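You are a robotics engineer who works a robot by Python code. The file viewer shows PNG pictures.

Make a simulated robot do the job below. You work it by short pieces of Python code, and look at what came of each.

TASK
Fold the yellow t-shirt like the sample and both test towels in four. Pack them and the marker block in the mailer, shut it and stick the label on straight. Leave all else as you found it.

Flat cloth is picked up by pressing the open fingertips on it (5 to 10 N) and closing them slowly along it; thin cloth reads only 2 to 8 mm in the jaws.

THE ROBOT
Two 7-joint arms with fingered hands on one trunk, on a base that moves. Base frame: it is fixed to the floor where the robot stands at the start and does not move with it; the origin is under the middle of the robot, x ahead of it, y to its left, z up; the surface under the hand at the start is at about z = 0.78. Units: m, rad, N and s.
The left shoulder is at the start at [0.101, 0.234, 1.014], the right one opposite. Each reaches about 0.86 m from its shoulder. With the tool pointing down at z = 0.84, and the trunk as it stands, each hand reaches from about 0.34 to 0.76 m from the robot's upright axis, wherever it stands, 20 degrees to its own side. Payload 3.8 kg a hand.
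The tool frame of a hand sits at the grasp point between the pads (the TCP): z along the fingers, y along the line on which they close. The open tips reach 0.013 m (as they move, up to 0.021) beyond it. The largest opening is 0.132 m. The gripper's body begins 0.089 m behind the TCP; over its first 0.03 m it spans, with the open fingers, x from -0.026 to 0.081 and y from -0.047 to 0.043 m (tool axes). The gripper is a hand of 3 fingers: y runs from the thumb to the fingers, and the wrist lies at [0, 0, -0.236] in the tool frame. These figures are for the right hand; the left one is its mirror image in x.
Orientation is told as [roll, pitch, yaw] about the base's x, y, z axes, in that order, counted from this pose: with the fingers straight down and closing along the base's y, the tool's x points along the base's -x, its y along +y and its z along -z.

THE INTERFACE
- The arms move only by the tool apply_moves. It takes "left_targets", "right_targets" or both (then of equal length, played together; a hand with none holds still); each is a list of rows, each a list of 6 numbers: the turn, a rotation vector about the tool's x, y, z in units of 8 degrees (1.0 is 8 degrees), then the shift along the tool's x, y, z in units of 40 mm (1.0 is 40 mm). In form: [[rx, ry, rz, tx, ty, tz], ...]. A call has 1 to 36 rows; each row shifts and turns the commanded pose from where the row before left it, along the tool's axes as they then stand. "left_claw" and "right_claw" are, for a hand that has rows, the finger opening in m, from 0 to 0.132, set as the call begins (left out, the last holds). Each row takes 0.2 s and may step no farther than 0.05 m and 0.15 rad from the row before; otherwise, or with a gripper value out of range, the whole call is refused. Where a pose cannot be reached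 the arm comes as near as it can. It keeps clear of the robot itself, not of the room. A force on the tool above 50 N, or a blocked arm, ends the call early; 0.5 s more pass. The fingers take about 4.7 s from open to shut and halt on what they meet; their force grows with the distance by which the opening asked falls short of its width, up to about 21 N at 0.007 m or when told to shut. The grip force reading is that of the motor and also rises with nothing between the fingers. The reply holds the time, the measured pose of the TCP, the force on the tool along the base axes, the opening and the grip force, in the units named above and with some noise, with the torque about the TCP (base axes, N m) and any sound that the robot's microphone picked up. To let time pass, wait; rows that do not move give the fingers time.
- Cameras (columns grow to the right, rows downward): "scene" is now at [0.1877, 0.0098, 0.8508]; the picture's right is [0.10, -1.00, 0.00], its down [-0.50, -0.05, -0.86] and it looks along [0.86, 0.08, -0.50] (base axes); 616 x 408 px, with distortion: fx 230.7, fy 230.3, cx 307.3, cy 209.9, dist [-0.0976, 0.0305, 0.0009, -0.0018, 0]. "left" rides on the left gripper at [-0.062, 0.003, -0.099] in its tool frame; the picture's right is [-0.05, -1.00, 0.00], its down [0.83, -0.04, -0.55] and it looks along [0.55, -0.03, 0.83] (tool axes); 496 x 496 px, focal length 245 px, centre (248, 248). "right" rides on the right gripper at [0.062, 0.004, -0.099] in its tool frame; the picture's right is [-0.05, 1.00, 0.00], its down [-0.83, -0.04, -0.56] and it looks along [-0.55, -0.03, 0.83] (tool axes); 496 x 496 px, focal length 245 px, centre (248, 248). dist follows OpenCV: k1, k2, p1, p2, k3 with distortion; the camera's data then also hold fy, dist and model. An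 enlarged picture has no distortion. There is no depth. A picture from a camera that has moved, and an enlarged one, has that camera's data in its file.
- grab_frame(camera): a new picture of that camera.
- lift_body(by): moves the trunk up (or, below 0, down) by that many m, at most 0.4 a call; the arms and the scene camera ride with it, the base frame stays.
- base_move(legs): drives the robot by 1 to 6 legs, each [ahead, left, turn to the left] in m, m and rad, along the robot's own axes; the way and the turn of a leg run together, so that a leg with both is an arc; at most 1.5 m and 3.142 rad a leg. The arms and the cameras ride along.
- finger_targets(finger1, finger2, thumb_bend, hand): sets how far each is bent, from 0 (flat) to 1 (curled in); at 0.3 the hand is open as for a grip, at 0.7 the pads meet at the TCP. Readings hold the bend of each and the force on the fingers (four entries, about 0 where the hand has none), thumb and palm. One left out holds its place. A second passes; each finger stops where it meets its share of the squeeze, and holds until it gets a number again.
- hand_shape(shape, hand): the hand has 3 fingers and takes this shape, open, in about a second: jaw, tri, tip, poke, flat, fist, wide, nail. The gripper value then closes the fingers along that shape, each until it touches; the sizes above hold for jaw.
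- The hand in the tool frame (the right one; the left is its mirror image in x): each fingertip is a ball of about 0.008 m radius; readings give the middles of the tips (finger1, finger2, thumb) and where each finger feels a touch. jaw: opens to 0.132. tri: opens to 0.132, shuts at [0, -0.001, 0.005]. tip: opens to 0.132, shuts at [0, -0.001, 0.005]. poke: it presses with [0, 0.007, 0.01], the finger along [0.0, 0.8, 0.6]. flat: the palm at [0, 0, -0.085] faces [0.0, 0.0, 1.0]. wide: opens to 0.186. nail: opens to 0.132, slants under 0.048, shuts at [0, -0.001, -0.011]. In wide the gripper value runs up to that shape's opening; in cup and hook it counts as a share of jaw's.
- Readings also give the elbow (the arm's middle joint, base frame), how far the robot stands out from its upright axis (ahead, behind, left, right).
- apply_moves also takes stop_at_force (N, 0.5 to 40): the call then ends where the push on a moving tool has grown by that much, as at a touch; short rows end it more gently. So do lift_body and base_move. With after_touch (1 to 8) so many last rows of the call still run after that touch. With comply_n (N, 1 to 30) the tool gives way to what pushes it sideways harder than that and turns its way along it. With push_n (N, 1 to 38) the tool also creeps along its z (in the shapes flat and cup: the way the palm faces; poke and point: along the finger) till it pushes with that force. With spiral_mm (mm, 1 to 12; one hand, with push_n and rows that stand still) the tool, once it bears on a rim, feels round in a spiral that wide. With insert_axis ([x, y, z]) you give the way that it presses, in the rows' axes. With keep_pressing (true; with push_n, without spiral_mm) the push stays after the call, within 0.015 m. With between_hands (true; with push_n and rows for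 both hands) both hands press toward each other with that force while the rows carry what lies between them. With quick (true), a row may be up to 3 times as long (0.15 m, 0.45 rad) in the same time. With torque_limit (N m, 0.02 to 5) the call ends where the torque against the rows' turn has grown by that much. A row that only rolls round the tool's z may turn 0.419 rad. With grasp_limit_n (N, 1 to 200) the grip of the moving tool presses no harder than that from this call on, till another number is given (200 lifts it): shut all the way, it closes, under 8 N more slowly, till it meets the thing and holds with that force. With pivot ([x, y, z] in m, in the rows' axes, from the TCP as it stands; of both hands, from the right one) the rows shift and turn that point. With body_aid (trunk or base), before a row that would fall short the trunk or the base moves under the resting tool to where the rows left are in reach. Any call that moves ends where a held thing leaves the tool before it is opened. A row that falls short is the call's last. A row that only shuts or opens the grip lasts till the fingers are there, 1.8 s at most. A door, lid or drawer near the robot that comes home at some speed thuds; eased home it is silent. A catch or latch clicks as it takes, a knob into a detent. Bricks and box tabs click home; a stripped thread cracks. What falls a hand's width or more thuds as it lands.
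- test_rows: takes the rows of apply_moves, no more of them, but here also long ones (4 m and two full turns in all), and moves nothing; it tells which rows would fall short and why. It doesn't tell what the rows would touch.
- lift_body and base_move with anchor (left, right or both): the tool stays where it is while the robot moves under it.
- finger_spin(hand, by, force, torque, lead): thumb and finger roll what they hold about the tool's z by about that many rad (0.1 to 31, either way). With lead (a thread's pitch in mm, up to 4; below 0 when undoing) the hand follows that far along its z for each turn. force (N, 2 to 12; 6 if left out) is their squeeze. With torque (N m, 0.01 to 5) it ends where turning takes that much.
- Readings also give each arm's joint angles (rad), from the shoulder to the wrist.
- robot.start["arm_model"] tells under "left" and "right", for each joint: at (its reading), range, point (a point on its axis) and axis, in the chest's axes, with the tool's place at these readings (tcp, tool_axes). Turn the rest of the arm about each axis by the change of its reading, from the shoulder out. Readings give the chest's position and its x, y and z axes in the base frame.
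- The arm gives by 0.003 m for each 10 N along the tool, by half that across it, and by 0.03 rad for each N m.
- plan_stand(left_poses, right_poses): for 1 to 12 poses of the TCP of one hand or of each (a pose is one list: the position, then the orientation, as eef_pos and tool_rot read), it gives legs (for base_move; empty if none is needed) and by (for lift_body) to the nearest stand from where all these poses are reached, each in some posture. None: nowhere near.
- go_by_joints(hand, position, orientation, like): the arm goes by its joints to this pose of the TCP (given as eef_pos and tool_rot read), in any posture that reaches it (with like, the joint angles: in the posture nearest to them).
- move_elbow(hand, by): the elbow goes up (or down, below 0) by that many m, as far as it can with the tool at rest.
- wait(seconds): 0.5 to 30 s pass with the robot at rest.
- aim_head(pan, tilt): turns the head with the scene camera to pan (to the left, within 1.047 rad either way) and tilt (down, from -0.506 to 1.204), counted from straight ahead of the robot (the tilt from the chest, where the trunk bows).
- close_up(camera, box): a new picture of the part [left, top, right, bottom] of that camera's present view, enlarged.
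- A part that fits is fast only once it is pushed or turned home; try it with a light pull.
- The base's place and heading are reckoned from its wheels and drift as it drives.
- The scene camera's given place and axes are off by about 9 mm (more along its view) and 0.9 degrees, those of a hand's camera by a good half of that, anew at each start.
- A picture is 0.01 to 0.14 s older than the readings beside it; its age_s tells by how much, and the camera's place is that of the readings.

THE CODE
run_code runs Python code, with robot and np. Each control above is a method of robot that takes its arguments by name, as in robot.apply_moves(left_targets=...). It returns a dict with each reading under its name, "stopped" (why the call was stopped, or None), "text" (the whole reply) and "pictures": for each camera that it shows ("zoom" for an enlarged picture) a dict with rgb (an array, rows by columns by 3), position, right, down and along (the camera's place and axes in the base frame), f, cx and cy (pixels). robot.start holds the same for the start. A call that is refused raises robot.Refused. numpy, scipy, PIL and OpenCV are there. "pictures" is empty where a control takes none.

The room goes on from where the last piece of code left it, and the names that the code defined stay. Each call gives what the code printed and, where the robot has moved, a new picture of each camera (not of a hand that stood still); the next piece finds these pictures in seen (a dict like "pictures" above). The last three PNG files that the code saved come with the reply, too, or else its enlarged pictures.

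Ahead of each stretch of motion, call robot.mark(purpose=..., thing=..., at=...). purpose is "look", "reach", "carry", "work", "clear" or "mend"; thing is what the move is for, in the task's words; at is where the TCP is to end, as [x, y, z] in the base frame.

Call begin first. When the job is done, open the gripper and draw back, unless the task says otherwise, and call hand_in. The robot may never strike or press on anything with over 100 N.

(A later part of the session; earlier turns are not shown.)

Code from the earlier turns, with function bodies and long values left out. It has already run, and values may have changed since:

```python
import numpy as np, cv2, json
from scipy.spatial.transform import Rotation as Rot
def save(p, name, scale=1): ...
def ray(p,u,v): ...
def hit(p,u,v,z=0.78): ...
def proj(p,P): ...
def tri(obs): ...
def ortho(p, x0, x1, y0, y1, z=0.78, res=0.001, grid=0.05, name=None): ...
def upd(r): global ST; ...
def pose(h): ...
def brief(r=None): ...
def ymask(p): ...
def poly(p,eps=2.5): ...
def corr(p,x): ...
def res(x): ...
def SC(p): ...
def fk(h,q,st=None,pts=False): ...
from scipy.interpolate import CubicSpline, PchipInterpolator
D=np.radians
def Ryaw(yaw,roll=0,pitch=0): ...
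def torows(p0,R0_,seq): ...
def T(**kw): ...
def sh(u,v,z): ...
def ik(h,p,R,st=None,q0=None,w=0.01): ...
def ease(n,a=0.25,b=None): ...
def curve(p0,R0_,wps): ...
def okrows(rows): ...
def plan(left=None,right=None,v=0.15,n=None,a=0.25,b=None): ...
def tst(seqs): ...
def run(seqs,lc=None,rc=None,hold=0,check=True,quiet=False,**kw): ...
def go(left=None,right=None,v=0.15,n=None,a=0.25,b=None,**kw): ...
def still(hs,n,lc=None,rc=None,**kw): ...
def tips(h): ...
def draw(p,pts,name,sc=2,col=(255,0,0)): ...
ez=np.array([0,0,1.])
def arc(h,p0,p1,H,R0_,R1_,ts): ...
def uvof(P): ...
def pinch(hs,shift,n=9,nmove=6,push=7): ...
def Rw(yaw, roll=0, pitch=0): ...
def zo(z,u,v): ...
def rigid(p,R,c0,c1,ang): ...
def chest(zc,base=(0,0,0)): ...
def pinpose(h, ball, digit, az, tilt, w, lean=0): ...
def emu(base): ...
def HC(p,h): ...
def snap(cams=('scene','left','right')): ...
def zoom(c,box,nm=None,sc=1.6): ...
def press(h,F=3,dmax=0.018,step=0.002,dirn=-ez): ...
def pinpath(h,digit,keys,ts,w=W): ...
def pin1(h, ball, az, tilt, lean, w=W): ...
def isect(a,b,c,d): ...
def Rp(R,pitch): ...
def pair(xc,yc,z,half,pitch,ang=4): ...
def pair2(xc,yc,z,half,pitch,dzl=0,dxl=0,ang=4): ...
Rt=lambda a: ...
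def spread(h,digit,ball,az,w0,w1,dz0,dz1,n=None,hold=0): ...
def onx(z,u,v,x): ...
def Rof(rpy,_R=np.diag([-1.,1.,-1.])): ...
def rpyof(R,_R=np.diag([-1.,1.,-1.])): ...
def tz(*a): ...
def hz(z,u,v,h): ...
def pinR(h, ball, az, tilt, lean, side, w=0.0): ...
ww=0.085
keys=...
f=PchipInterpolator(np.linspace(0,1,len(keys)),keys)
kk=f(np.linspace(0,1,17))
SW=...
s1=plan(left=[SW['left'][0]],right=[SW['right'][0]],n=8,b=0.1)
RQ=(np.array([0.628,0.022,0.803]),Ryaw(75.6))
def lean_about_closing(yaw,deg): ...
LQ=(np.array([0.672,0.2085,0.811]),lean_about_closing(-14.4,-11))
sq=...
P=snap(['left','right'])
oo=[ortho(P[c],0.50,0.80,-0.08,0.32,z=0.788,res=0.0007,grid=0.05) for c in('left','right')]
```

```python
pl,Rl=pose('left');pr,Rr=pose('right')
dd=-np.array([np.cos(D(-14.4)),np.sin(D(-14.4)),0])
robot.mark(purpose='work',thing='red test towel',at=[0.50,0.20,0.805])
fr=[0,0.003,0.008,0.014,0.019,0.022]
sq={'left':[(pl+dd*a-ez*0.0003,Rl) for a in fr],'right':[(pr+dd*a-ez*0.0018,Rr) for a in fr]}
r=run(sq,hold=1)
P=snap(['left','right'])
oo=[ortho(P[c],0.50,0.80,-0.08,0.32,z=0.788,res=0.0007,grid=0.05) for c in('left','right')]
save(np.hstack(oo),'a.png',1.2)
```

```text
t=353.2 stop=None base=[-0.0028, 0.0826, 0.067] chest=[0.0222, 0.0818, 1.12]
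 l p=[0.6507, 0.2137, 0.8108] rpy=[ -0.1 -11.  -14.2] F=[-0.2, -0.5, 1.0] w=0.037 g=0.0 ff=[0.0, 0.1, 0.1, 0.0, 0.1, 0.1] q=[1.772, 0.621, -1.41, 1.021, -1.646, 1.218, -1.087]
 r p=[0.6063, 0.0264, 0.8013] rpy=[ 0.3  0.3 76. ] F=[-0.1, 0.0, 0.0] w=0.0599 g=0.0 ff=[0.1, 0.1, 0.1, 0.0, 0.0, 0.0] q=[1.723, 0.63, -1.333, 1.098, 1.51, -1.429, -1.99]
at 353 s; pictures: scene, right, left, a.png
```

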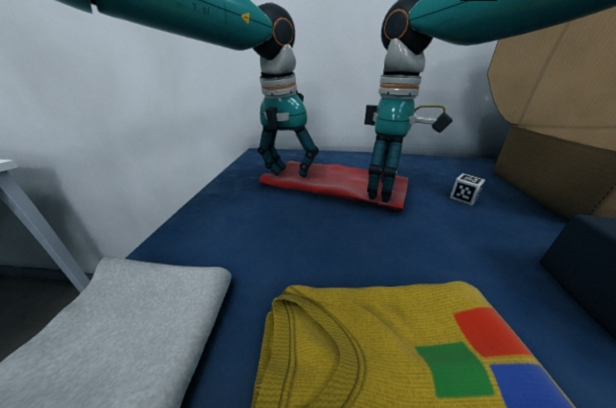

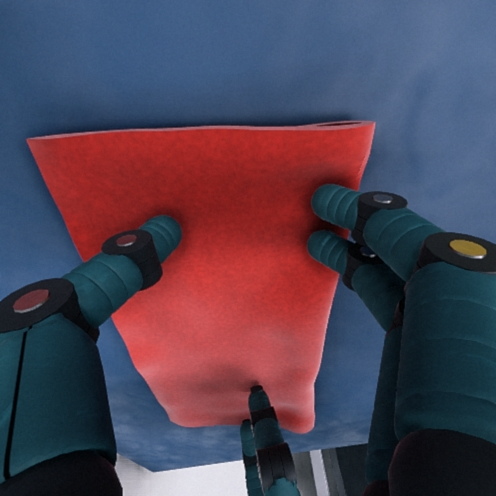

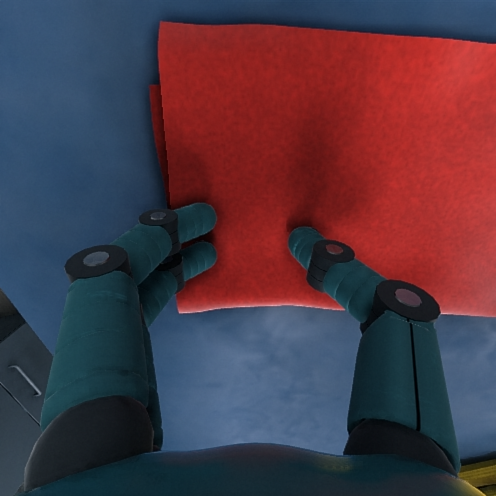

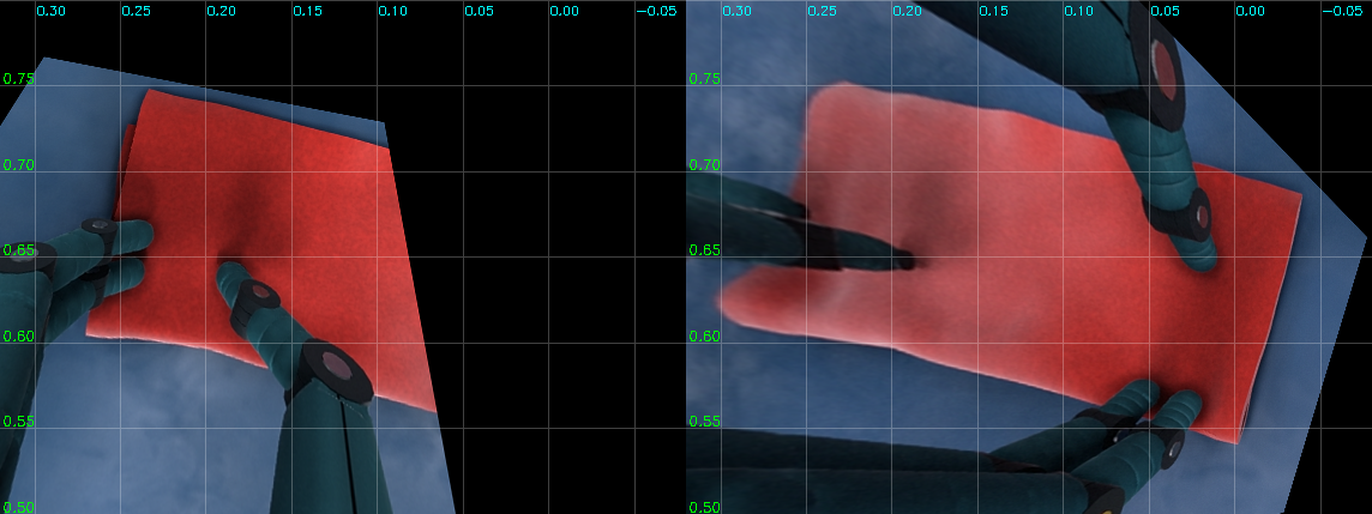

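```python
pl,Rl=pose('left');pr,Rr=pose('right')
c0=np.array([0.645,0.116,0]);c1=np.array([0.515,0.105,0])
def rig(p,R,t,ang=12.8):
    Q=Rot.from_rotvec(ez*D(ang*t)).as_matrix();return c0+(c1-c0)*t+Q@(p-c0),Q@R
ts=np.r_[0,0,ease(13)]
sq={'left':[],'right':[]}
for i,t in enumerate(ts):
    dn=min(1,(i+1)/2)
    p_,R_=rig(pl-ez*(0.0027*dn+0.0033*t),lean_about_closing(-14.2,-11*(1-t)),t);sq['left'].append((p_,R_))
    p_,R_=rig(pr-ez*(0.003*dn+0.0003*t),Rr,t);sq['right'].append((p_,R_))
print(tst(sq))
r=run(sq)
P=snap()
oo=[ortho(P[c],0.38,0.66,-0.08,0.30,z=0.788,res=0.0007,grid=0.05) for c in('left','right')]
save(np.hstack(oo),'a.png',1.2);print(tips('left'))
```

```text
['every row is in reach']
t=357.1 stop=None base=[-0.0028, 0.0826, 0.067] chest=[0.0218, 0.0817, 1.1209]
 l p=[0.4987, 0.202, 0.8047] rpy=[-0.1  0.  -1.3] F=[0.2, -0.5, 2.1] w=0.0398 g=0.1 ff=[0.0, 0.0, 0.1, 0.0, 0.1, 0.1] q=[1.759, 0.812, -1.47, 1.618, -1.613, 1.333, -0.471]
 r p=[0.4972, 0.009, 0.7978] rpy=[ 0.   0.2 88.7] F=[0.3, 0.4, 2.1] w=0.0598 g=0.3 ff=[0.0, 0.1, 0.0, 0.0, 0.1, 0.2] q=[1.667, 0.864, -1.382, 1.702, 1.457, -1.388, -1.838]
[[0.5118 0.2292 0.8   ]
 [0.4872 0.2292 0.7995]
 [0.4981 0.1745 0.801 ]]
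at 357 s; pictures: scene, right, left, a.png
```

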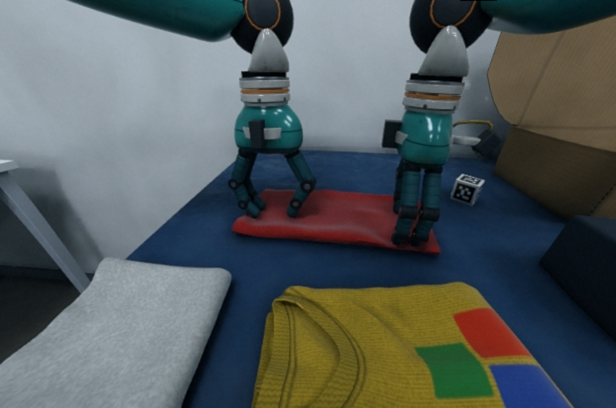

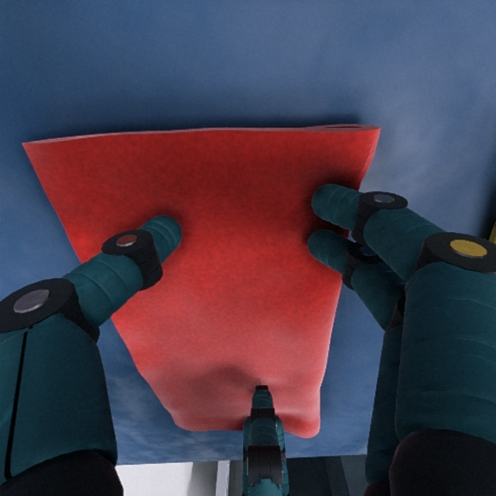

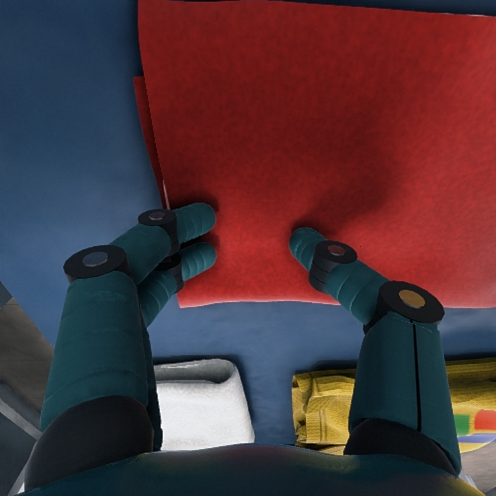

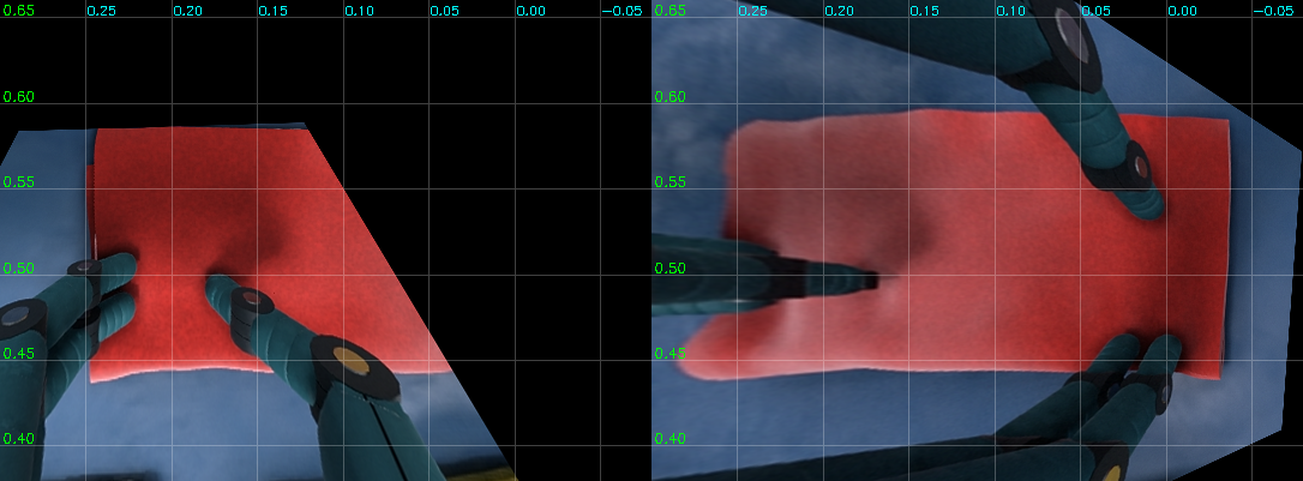

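```python
robot.mark(purpose='work',thing='red test towel',at=[0.50,0.035,0.83])
r=pinch(['left'],{'left':(0,-0.02,0)},push=7)
zs_=zoom('scene',[210,150,390,270],'b.png',1.8)
for pt in (0,5,10):
    print(pt,T(right=[(pose('right')[0]+ez*0.04,Ryaw(90)),(np.array([0.38,-0.04,0.88]),Ryaw(92)),(np.array([0.286,-0.04,0.87]),Rw(94,0,pt)),(np.array([0.286,-0.04,0.80]),Rw(94,0,pt))]).split('\n')[0])
```

```text
t=358.4 stop=None base=[-0.0028, 0.0826, 0.067] chest=[0.0215, 0.0815, 1.1208]
 l p=[0.4992, 0.2015, 0.8032] rpy=[ 0.  -0.1 -1.3] F=[-0.7, 0.0, 7.3] w=0.0367 g=0.0 ff=[0.1, 0.0, 0.0, 0.0, 0.0, 0.0] q=[1.758, 0.808, -1.47, 1.616, -1.616, 1.333, -0.469]
 r p=[0.4969, 0.009, 0.7979] rpy=[ 0.   0.2 88.7] F=[0.0, 0.1, 1.6] w=0.0605 g=0.1 ff=[0.0, 0.0, 0.0, 0.0, 0.0, 0.0] q=[1.665, 0.864, -1.381, 1.703, 1.457, -1.386, -1.836]
t=360.6 stop=None base=[-0.0028, 0.0825, 0.067] chest=[0.0218, 0.0815, 1.1207]
 l p=[0.4993, 0.1819, 0.8037] rpy=[-0.1 -0.1 -1.4] F=[-0.6, 0.0, 4.5] w=0.0017 g=21.2 ff=[0.0, 0.0, 0.0, 0.1, 0.0, 0.0] q=[1.768, 0.759, -1.468, 1.59, -1.616, 1.34, -0.445]
 r p=[0.4971, 0.009, 0.7982] rpy=[ 0.   0.1 88.7] F=[-0.2, 0.0, 1.5] w=0.0596 g=0.0 ff=[0.0, 0.0, 0.0, 0.1, 0.0, 0.0] q=[1.667, 0.864, -1.381, 1.703, 1.457, -1.388, -1.838]
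left [[-0.0117, 0.0097, 0.0053], [0.0115, 0.0093, 0.0049], [-0.0008, -0.0079, 0.0039]]
0 right hand would fall short: row 3, 4 (row 3: joint 4 at its end (1 is at the shoulder); short by 0.018 m and 0.0 rad; another posture of the arm reaches the last pose; with body_aid the robot looks for a place from which the rows are in reach)
5 every row is in reach
10 every row is in reach
at 361 s; pictures: scene, left, b.png
```

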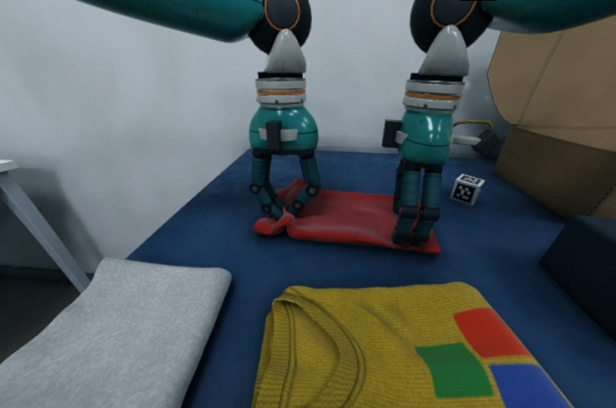

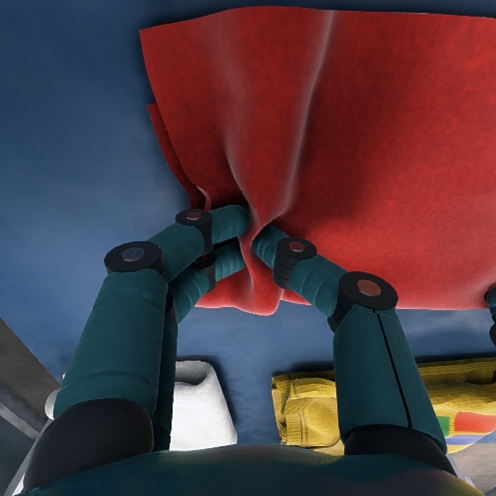

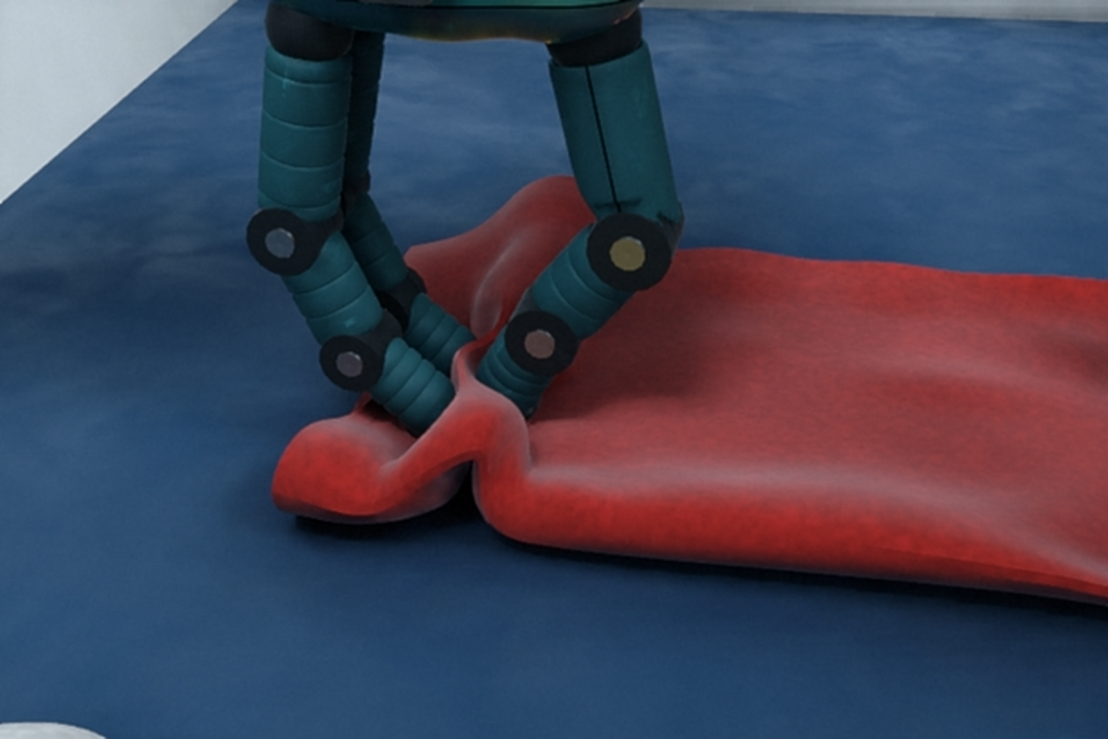

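```python
pl,Rl=pose('left');pr,Rr=pose('right')
n=16;ts=ease(n,0.25,0.25)
pe=np.array([0.500,0.037,0.830]);Rb=Rw(-1.0,20,0)
sr=plan(right=[(pr+ez*0.03,Rr),(np.array([0.42,-0.05,0.875]),None),(np.array([0.345,-0.07,0.885]),Ryaw(94))],n=11)['right']
sq={'left':arc('left',pl,pe,0.075,Rl,Rb,ts),'right':sr+[sr[-1]]*(n-len(sr))}
print(tst(sq))
r=run(sq,rc=0.045)
zs_=zoom('scene',[300,150,470,270],'b.png',1.8)
P=snap(['left'])
ortho(P['left'],0.40,0.64,-0.10,0.20,z=0.79,res=0.0005,grid=0.05,name='a.png');
```

```text
['every row is in reach']
t=364.4 stop=None base=[-0.0028, 0.0826, 0.067] chest=[0.0225, 0.0816, 1.1194]
 l p=[0.4996, 0.0371, 0.8274] rpy=[20.1  0.4 -1.1] F=[-0.8, -0.2, 0.8] w=0.0003 g=21.1 ff=[0.1, 0.0, 0.1, 0.0, 0.0, 0.1] q=[1.988, 0.091, -1.559, 0.92, -1.569, 1.663, -0.422]
 r p=[0.3453, -0.0687, 0.8856] rpy=[ 0.1  0.  94.1] F=[-0.3, 0.0, -0.1] w=0.0435 g=0.1 ff=[0.1, 0.0, 0.1, 0.1, 0.0, 0.0] q=[1.702, 1.283, -1.264, 2.426, 1.59, -1.463, -1.611]
at 364 s; pictures: scene, right, left, b.png, a.png
```

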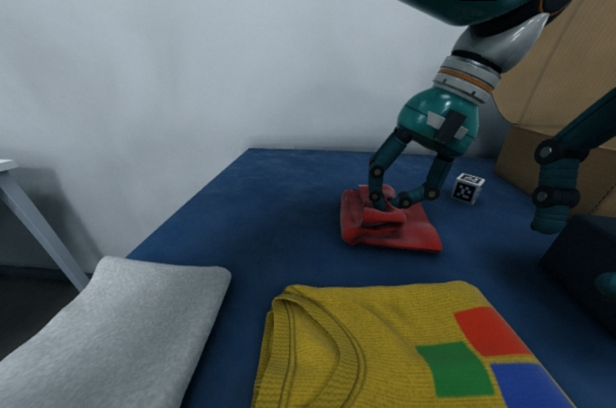

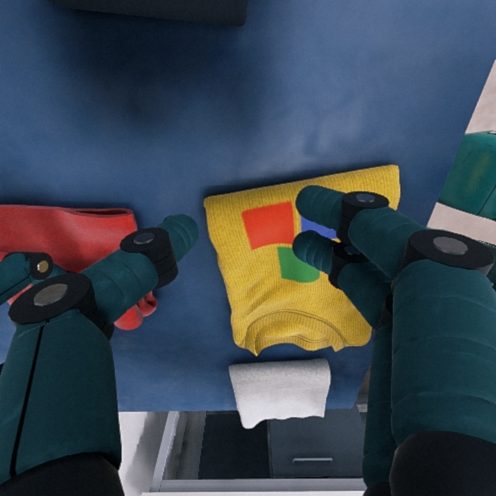

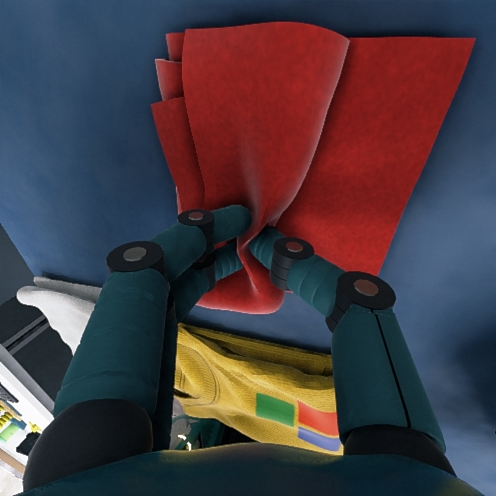

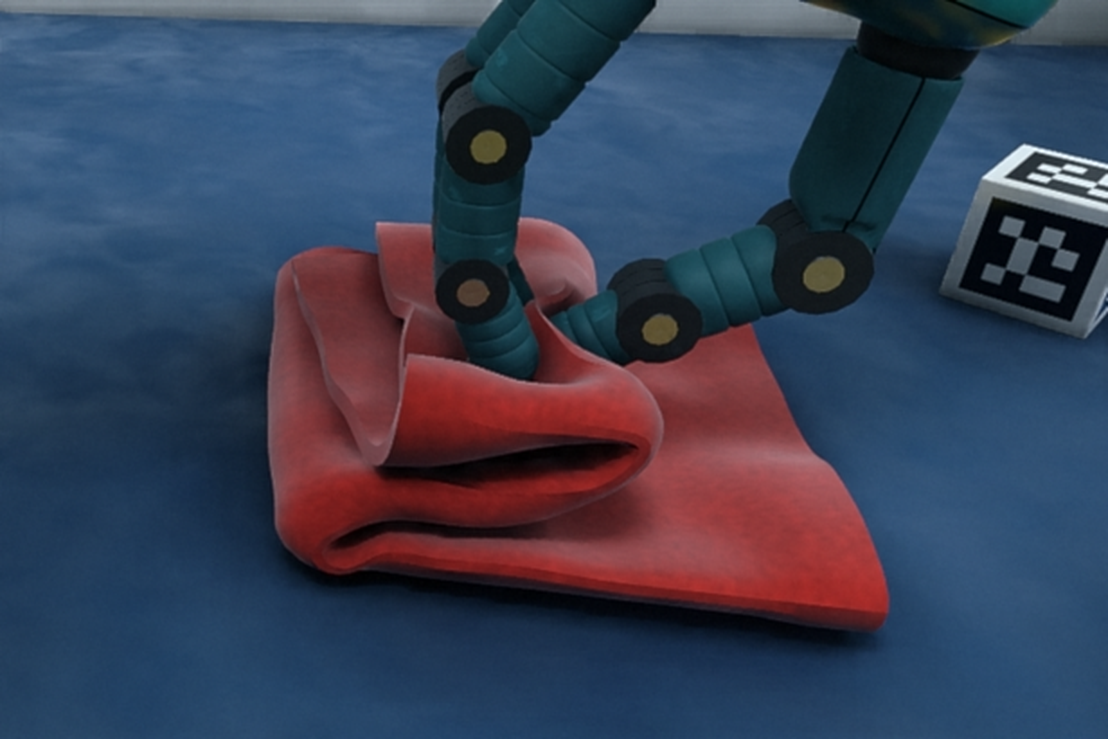

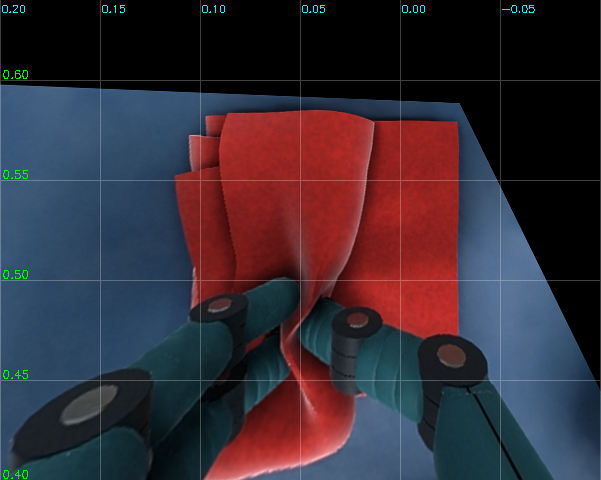

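```python
pl,Rl=pose('left')
offs=[(0.003,0.007),(0.009,0.014),(0.016,0.015),(0.020,0.009),(0.019,0.003)]
r=run({'left':[(pl+np.array([0.002*(i+1)/5,a,b]),Rl) for i,(a,b) in enumerate(offs)]})
zs_=zoom('scene',[300,150,470,270],'b.png',1.8)
P=snap(['left'])
ortho(P['left'],0.40,0.64,-0.10,0.20,z=0.79,res=0.0005,grid=0.05,name='a.png');
```

```text
t=365.9 stop=None base=[-0.0028, 0.0826, 0.067] chest=[0.0225, 0.0816, 1.1194]
 l p=[0.5016, 0.056, 0.8304] rpy=[20.4  0.5 -1.2] F=[-0.1, -0.5, 1.3] w=0.0003 g=21.2 ff=[0.0, 0.0, 0.0, 0.0, 0.1, 0.1] q=[1.984, 0.154, -1.562, 1.0, -1.571, 1.665, -0.407]
 r p=[0.3453, -0.0688, 0.8855] rpy=[ 0.1  0.  94.1] F=[-0.3, 0.0, 0.0] w=0.0435 g=0.0 ff=[0.0, 0.0, 0.0, 0.0, 0.0, 0.0] q=[1.702, 1.283, -1.264, 2.426, 1.59, -1.463, -1.611]
at 366 s; pictures: scene, left, b.png, a.png
```

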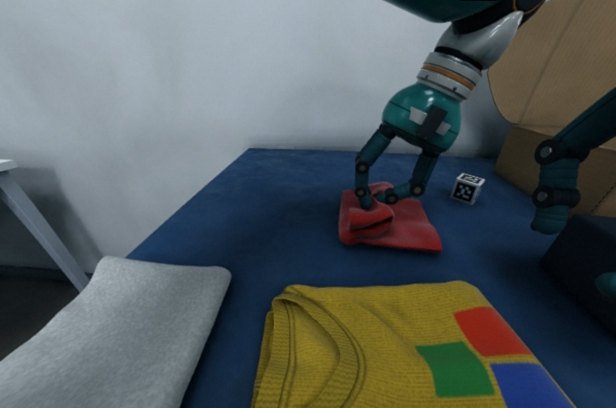

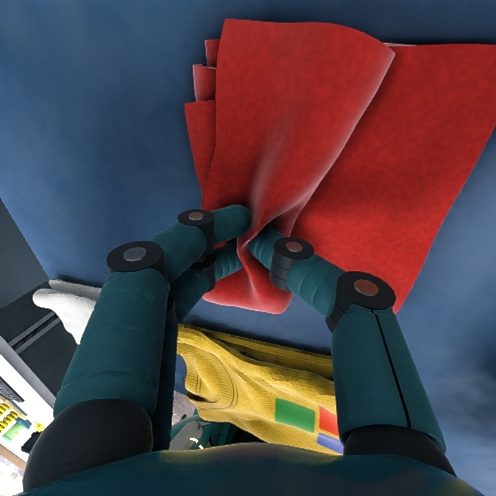

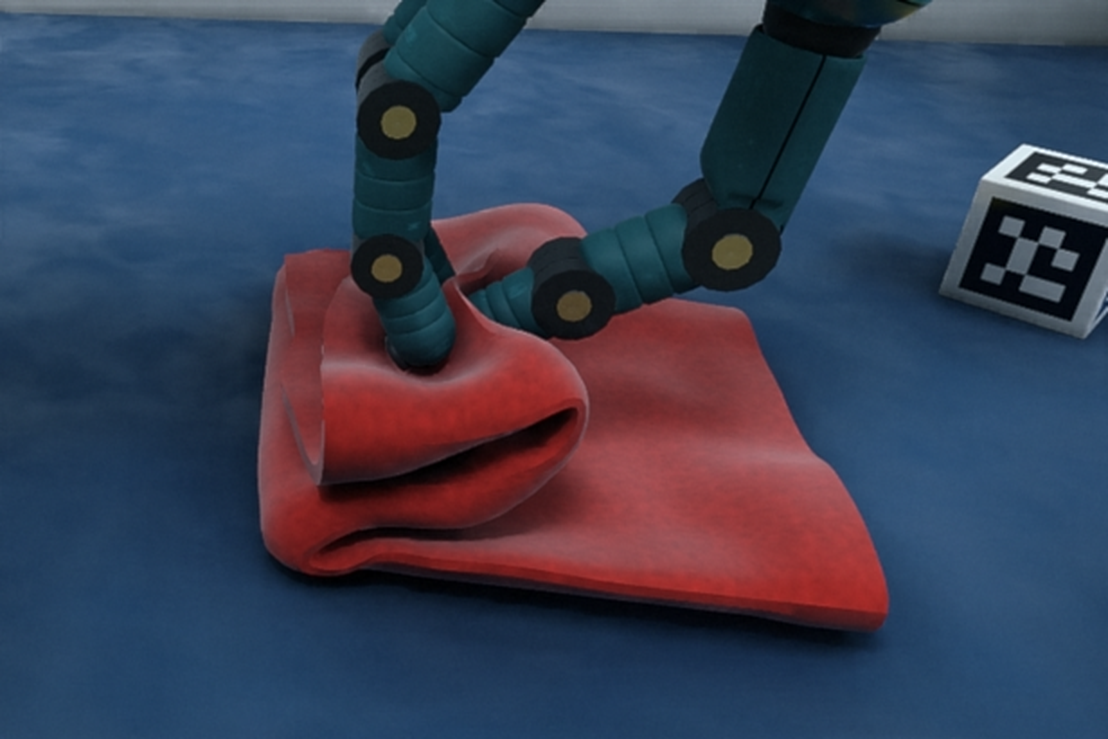

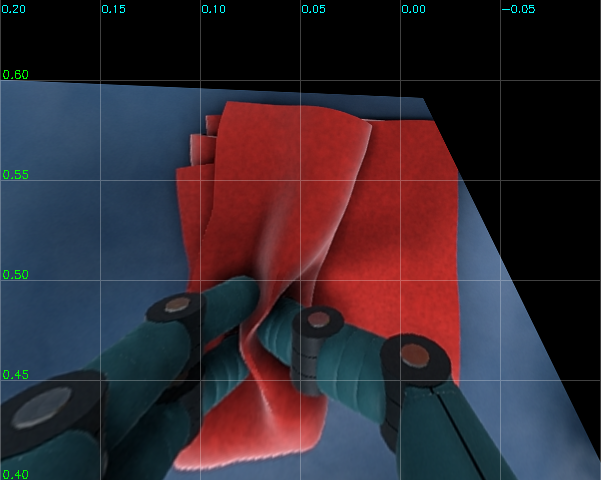

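```python
pl,Rl=pose('left')
robot.mark(purpose='mend',thing='red test towel',at=[0.502,0.056,0.83])
K_=np.array([(pl[1],pl[2],20),(0.070,0.858,17),(0.090,0.880,13),(0.080,0.874,15),(0.064,0.853,18),(0.056,0.831,20)])
f=PchipInterpolator(np.linspace(0,1,len(K_)),K_)
r=run({'left':[(np.array([0.502,k[0],k[1]]),Rw(-1,k[2],0)) for k in f(ease(11))]})
zs_=zoom('scene',[300,150,470,270],'b.png',1.8)
P=snap(['left'])
ortho(P['left'],0.40,0.64,-0.10,0.20,z=0.79,res=0.0005,grid=0.05,name='a.png');
```

```text
t=368.4 stop=None base=[-0.0028, 0.0826, 0.067] chest=[0.0226, 0.0817, 1.1194]
 l p=[0.5018, 0.0565, 0.8302] rpy=[19.7  0.1 -0.6] F=[-0.1, -0.7, 0.8] w=0.0003 g=21.1 ff=[0.1, 0.1, 0.1, 0.0, 0.1, 0.1] q=[1.981, 0.168, -1.559, 1.019, -1.573, 1.656, -0.389]
 r p=[0.3453, -0.0687, 0.8855] rpy=[ 0.1  0.  94.1] F=[-0.3, 0.0, -0.2] w=0.0435 g=0.0 ff=[0.1, 0.1, 0.1, 0.0, 0.0, 0.0] q=[1.702, 1.283, -1.264, 2.426, 1.59, -1.463, -1.611]
at 369 s; pictures: scene, b.png, a.png
```

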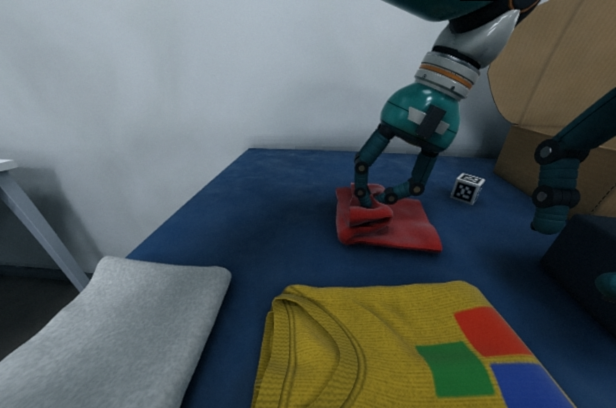

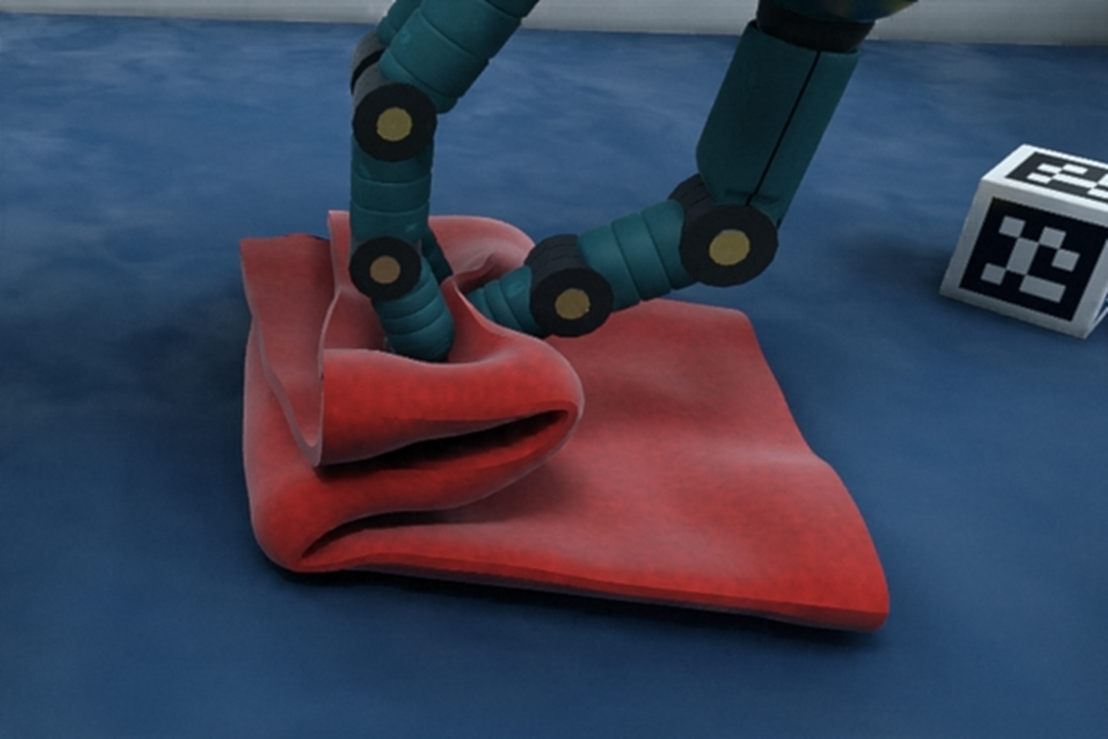

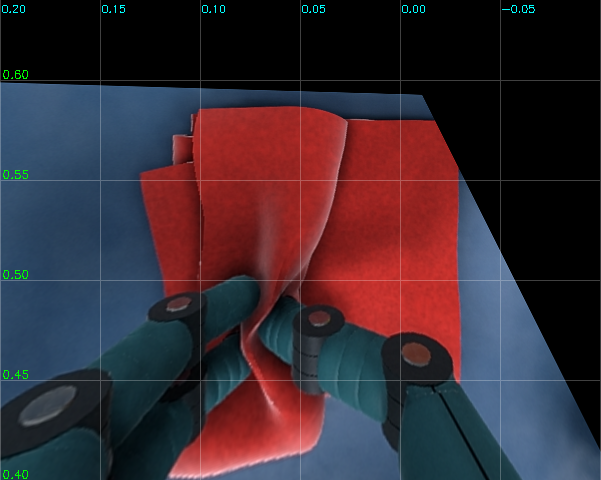

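```python
pl,Rl=pose('left')
robot.mark(purpose='clear',thing='red test towel',at=[0.502,0.075,0.89])
offs=[(0,0,20),(-0.001,0.002,19),(-0.002,0.005,17),(-0.002,0.012,13),(-0.001,0.024,8),(0.003,0.038,2),(0.009,0.050,-5),(0.016,0.058,-12),(0.021,0.061,-17),(0.023,0.062,-20)]
r=run({'left':[(pl+np.array([0,a,b]),Rw(-1,c,0)) for a,b,c in offs]},lc=0.07)
zs_=zoom('scene',[300,150,470,270],'b.png',1.8)
P=snap(['left'])
ortho(P['left'],0.40,0.64,-0.10,0.20,z=0.81,res=0.0005,grid=0.02,name='a.png');
```

```text
t=371.0 stop=None base=[-0.0028, 0.0826, 0.067] chest=[0.0226, 0.0817, 1.1194]
 l p=[0.5025, 0.0789, 0.8932] rpy=[-19.9  -0.3  -1.1] F=[-0.3, -0.6, 0.2] w=0.0701 g=0.0 ff=[0.1, 0.0, 0.1, 0.0, 0.0, 0.0] q=[1.785, 0.723, -1.239, 1.578, -1.468, 1.26, -0.445]
 r p=[0.3453, -0.0688, 0.8855] rpy=[ 0.1  0.  94.1] F=[-0.4, 0.0, -0.1] w=0.0435 g=0.0 ff=[0.0, 0.0, 0.1, 0.1, 0.0, 0.0] q=[1.702, 1.283, -1.264, 2.426, 1.59, -1.463, -1.611]
at 371 s; pictures: scene, left, b.png, a.png
```

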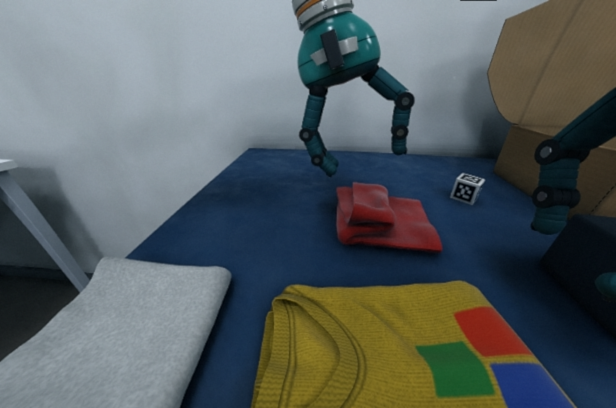

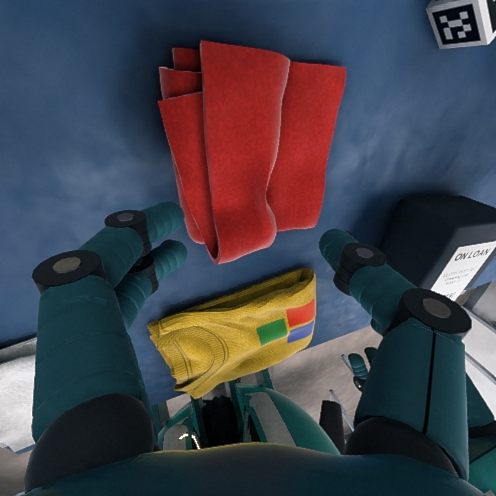

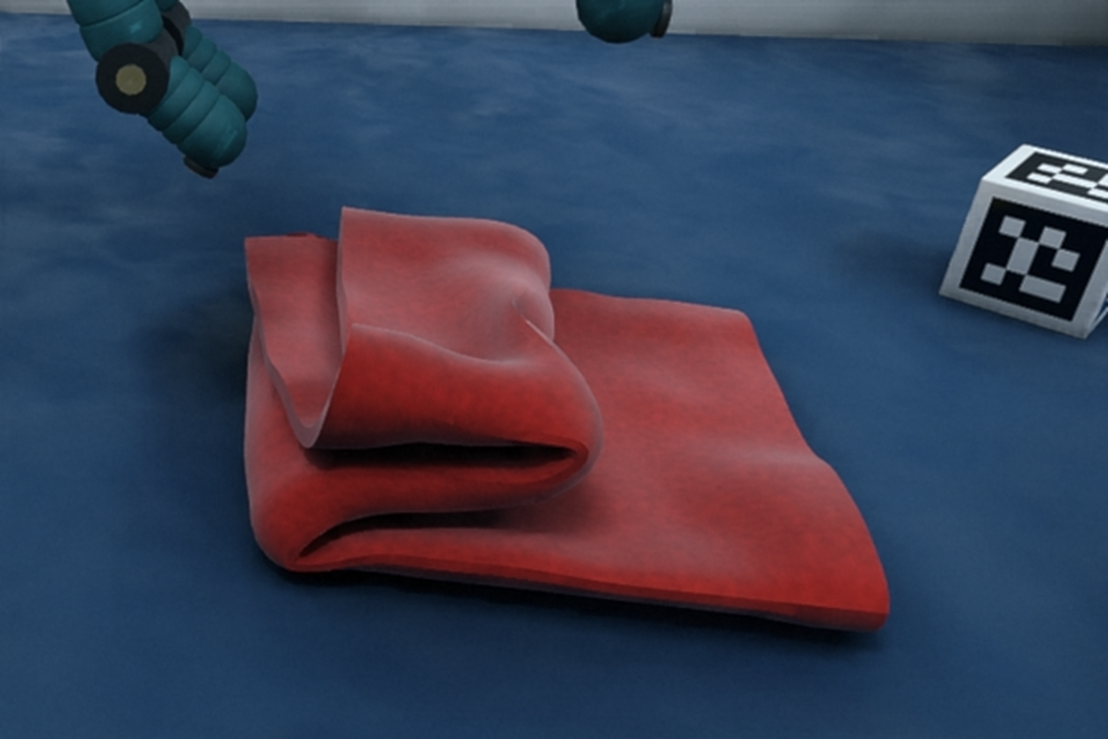

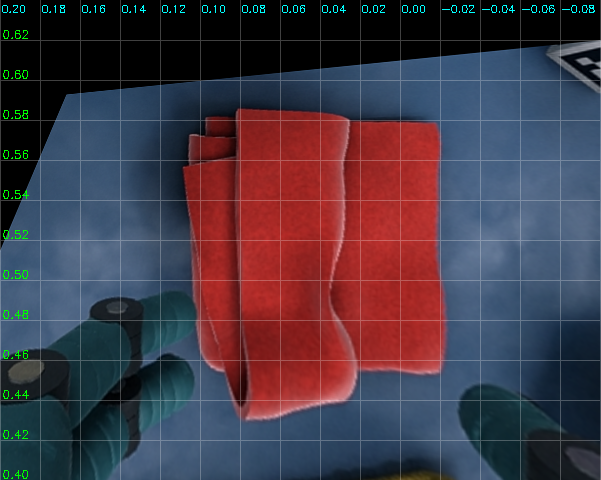

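```python
zl=zoom('left',[120,30,360,270],'b.png',2.0)
pL=P['left']
print(tri([(zs_,246/1.8,238/1.8),(pL,158,102)]),tri([(zs_,343/1.8,208/1.8),(pL,201,41)]))
for x in (0.44,0.45,0.46,0.48,0.5): print(x,'tube',onx(zs_,310,446,x).round(3),'foldtop',onx(zs_,275,440,x).round(3),'mid',onx(zs_,275,372,x).round(3),'main',onx(zs_,420,465,x).round(3))
```

```text
(array([0.5563, 0.1086, 0.8132]), [0.21753455283245937, 0.1734504492992714]) (array([0.5852, 0.0816, 0.812 ]), [0.10409723110440032, 0.07125164462838787])
0.44 tube [0.44  0.088 0.822] foldtop [0.44  0.095 0.822] mid [0.44  0.096 0.839] main [0.44  0.066 0.82 ]
0.45 tube [0.45  0.088 0.815] foldtop [0.45  0.095 0.816] mid [0.45  0.097 0.833] main [0.45  0.064 0.813]
0.46 tube [0.46  0.087 0.808] foldtop [0.46  0.095 0.809] mid [0.46  0.097 0.827] main [0.46  0.063 0.806]
0.48 tube [0.48  0.087 0.795] foldtop [0.48  0.095 0.796] mid [0.48  0.097 0.815] main [0.48  0.061 0.793]
0.5 tube [0.5   0.086 0.782] foldtop [0.5   0.095 0.783] mid [0.5   0.097 0.803] main [0.5   0.058 0.779]
at 371 s; pictures: b.png
```

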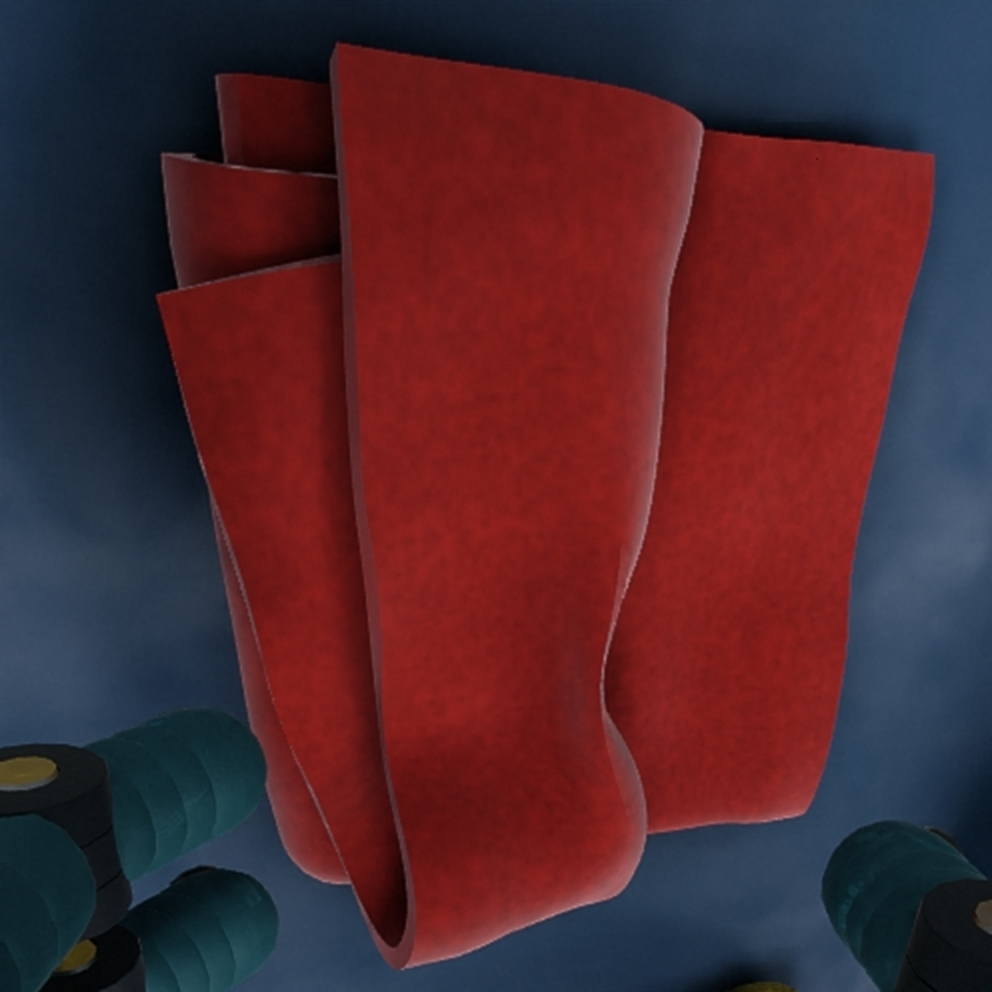

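```python
ww=0.085
keys=np.array([(0.538,0.137,0.806),(0.540,0.123,0.8015),(0.540,0.113,0.809),(0.538,0.101,0.8155),(0.533,0.083,0.817),(0.524,0.060,0.8165),(0.514,0.035,0.8155),(0.508,0.008,0.815),(0.505,-0.018,0.817),(0.503,-0.033,0.832),(0.497,-0.025,0.862)])
f=PchipInterpolator(np.linspace(0,1,len(keys)),keys)
tt=np.linspace(0,1,22)
LP=[pinpose('left',k,'fingers',-91,28-10*max(0,t-0.5)*2,ww) for k,t in zip(f(tt),tt)]
s1=plan(left=[(LP[0][0]+np.array([-0.005,0.004,0.025]),None),LP[0]],n=7,b=0.1)
sq={'left':s1['left']+LP[1:]}
print(tst(sq))
robot.mark(purpose='work',thing='red test towel',at=list(map(float,LP[17][0])))
r=run(sq,lc=ww)
zs_=zoom('scene',[300,150,470,270],'b.png',1.8)
P=snap(['left','right'])
oo=[ortho(P[c],0.40,0.64,-0.10,0.20,z=0.795,res=0.0005,grid=0.05) for c in('left','right')]
save(np.hstack(oo),'a.png',1.0)
```

```text
['every row is in reach']
t=377.0 stop=None base=[-0.0028, 0.0826, 0.067] chest=[0.0223, 0.0817, 1.1199]
 l p=[0.496, -0.071, 0.887] rpy=[-17.9   0.2  -0.9] F=[-0.6, -0.6, 0.4] w=0.0818 g=0.0 ff=[0.1, 0.0, 0.0, 0.0, 0.0, 0.0] q=[1.925, 0.279, -1.297, 1.182, -1.489, 1.26, -0.37]
 r p=[0.3453, -0.0687, 0.8854] rpy=[ 0.1  0.  94.1] F=[-0.2, 0.1, 0.0] w=0.0435 g=0.0 ff=[0.0, 0.1, 0.0, 0.1, 0.0, 0.0] q=[1.698, 1.283, -1.265, 2.424, 1.587, -1.461, -1.613]
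at 377 s; pictures: scene, left, b.png, a.png
```

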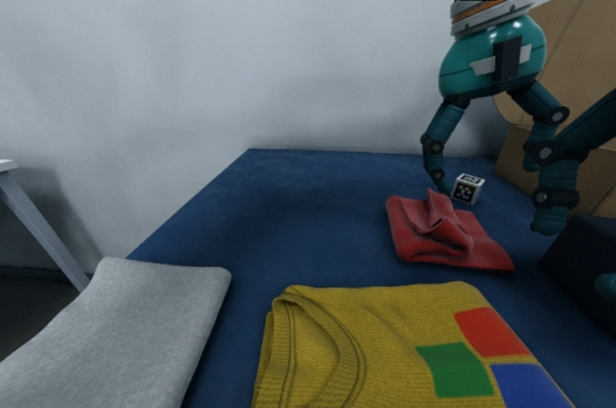

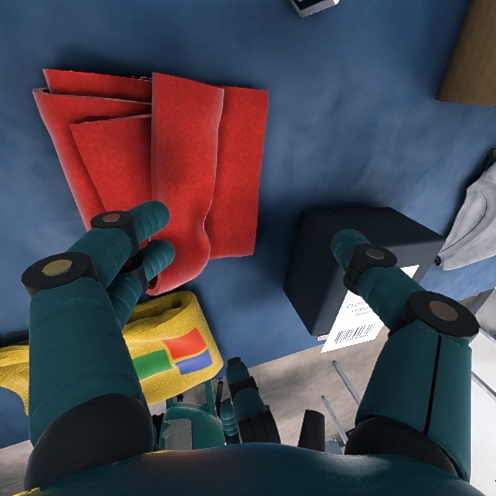

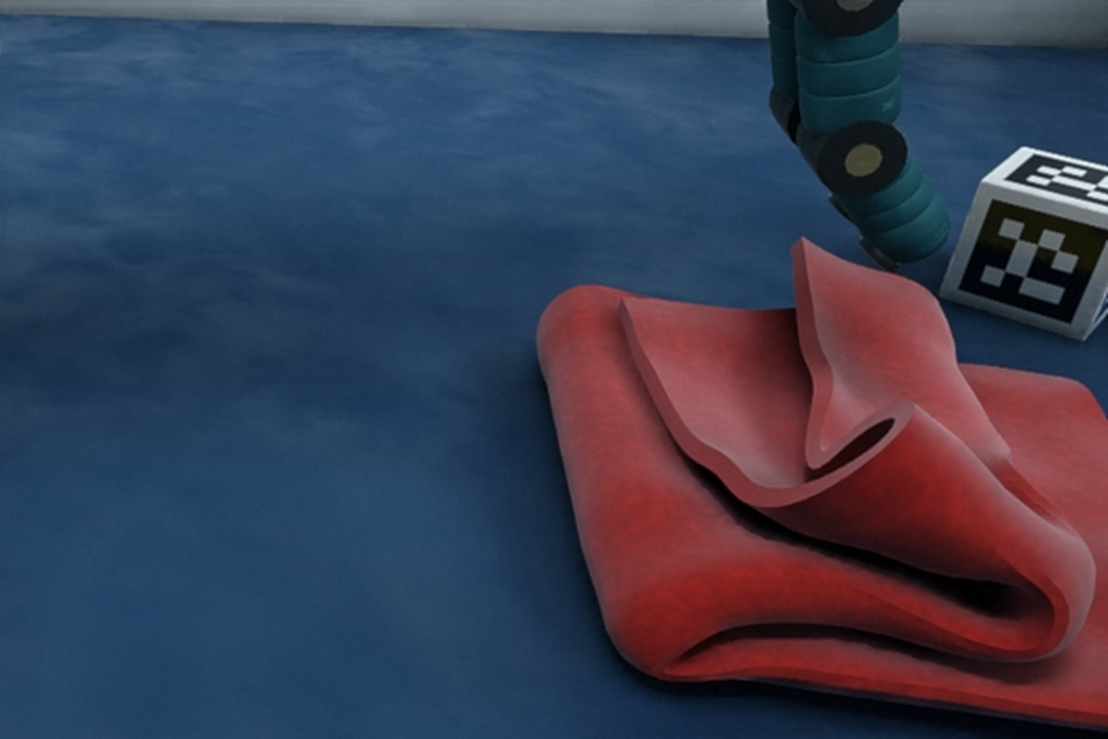

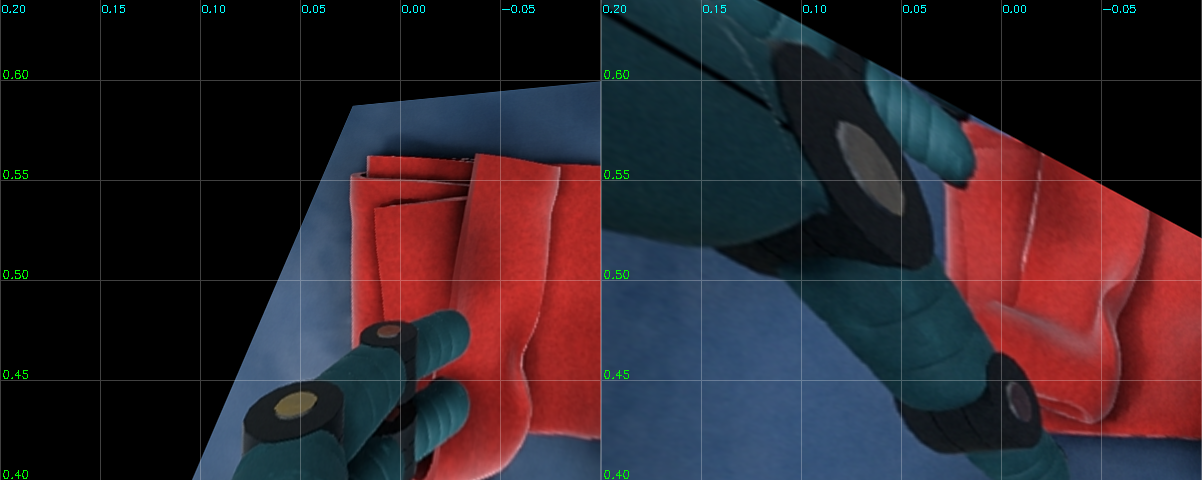

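```python
zs_=zoom('scene',[375,175,525,280],'a.png',1.9)
zl=zoom('left',[20,50,290,320],'b.png',1.9)
zr=zoom('right',[0,110,220,330],'c.png',1.9)
```

```text
at 377 s; pictures: a.png, b.png, c.png
```

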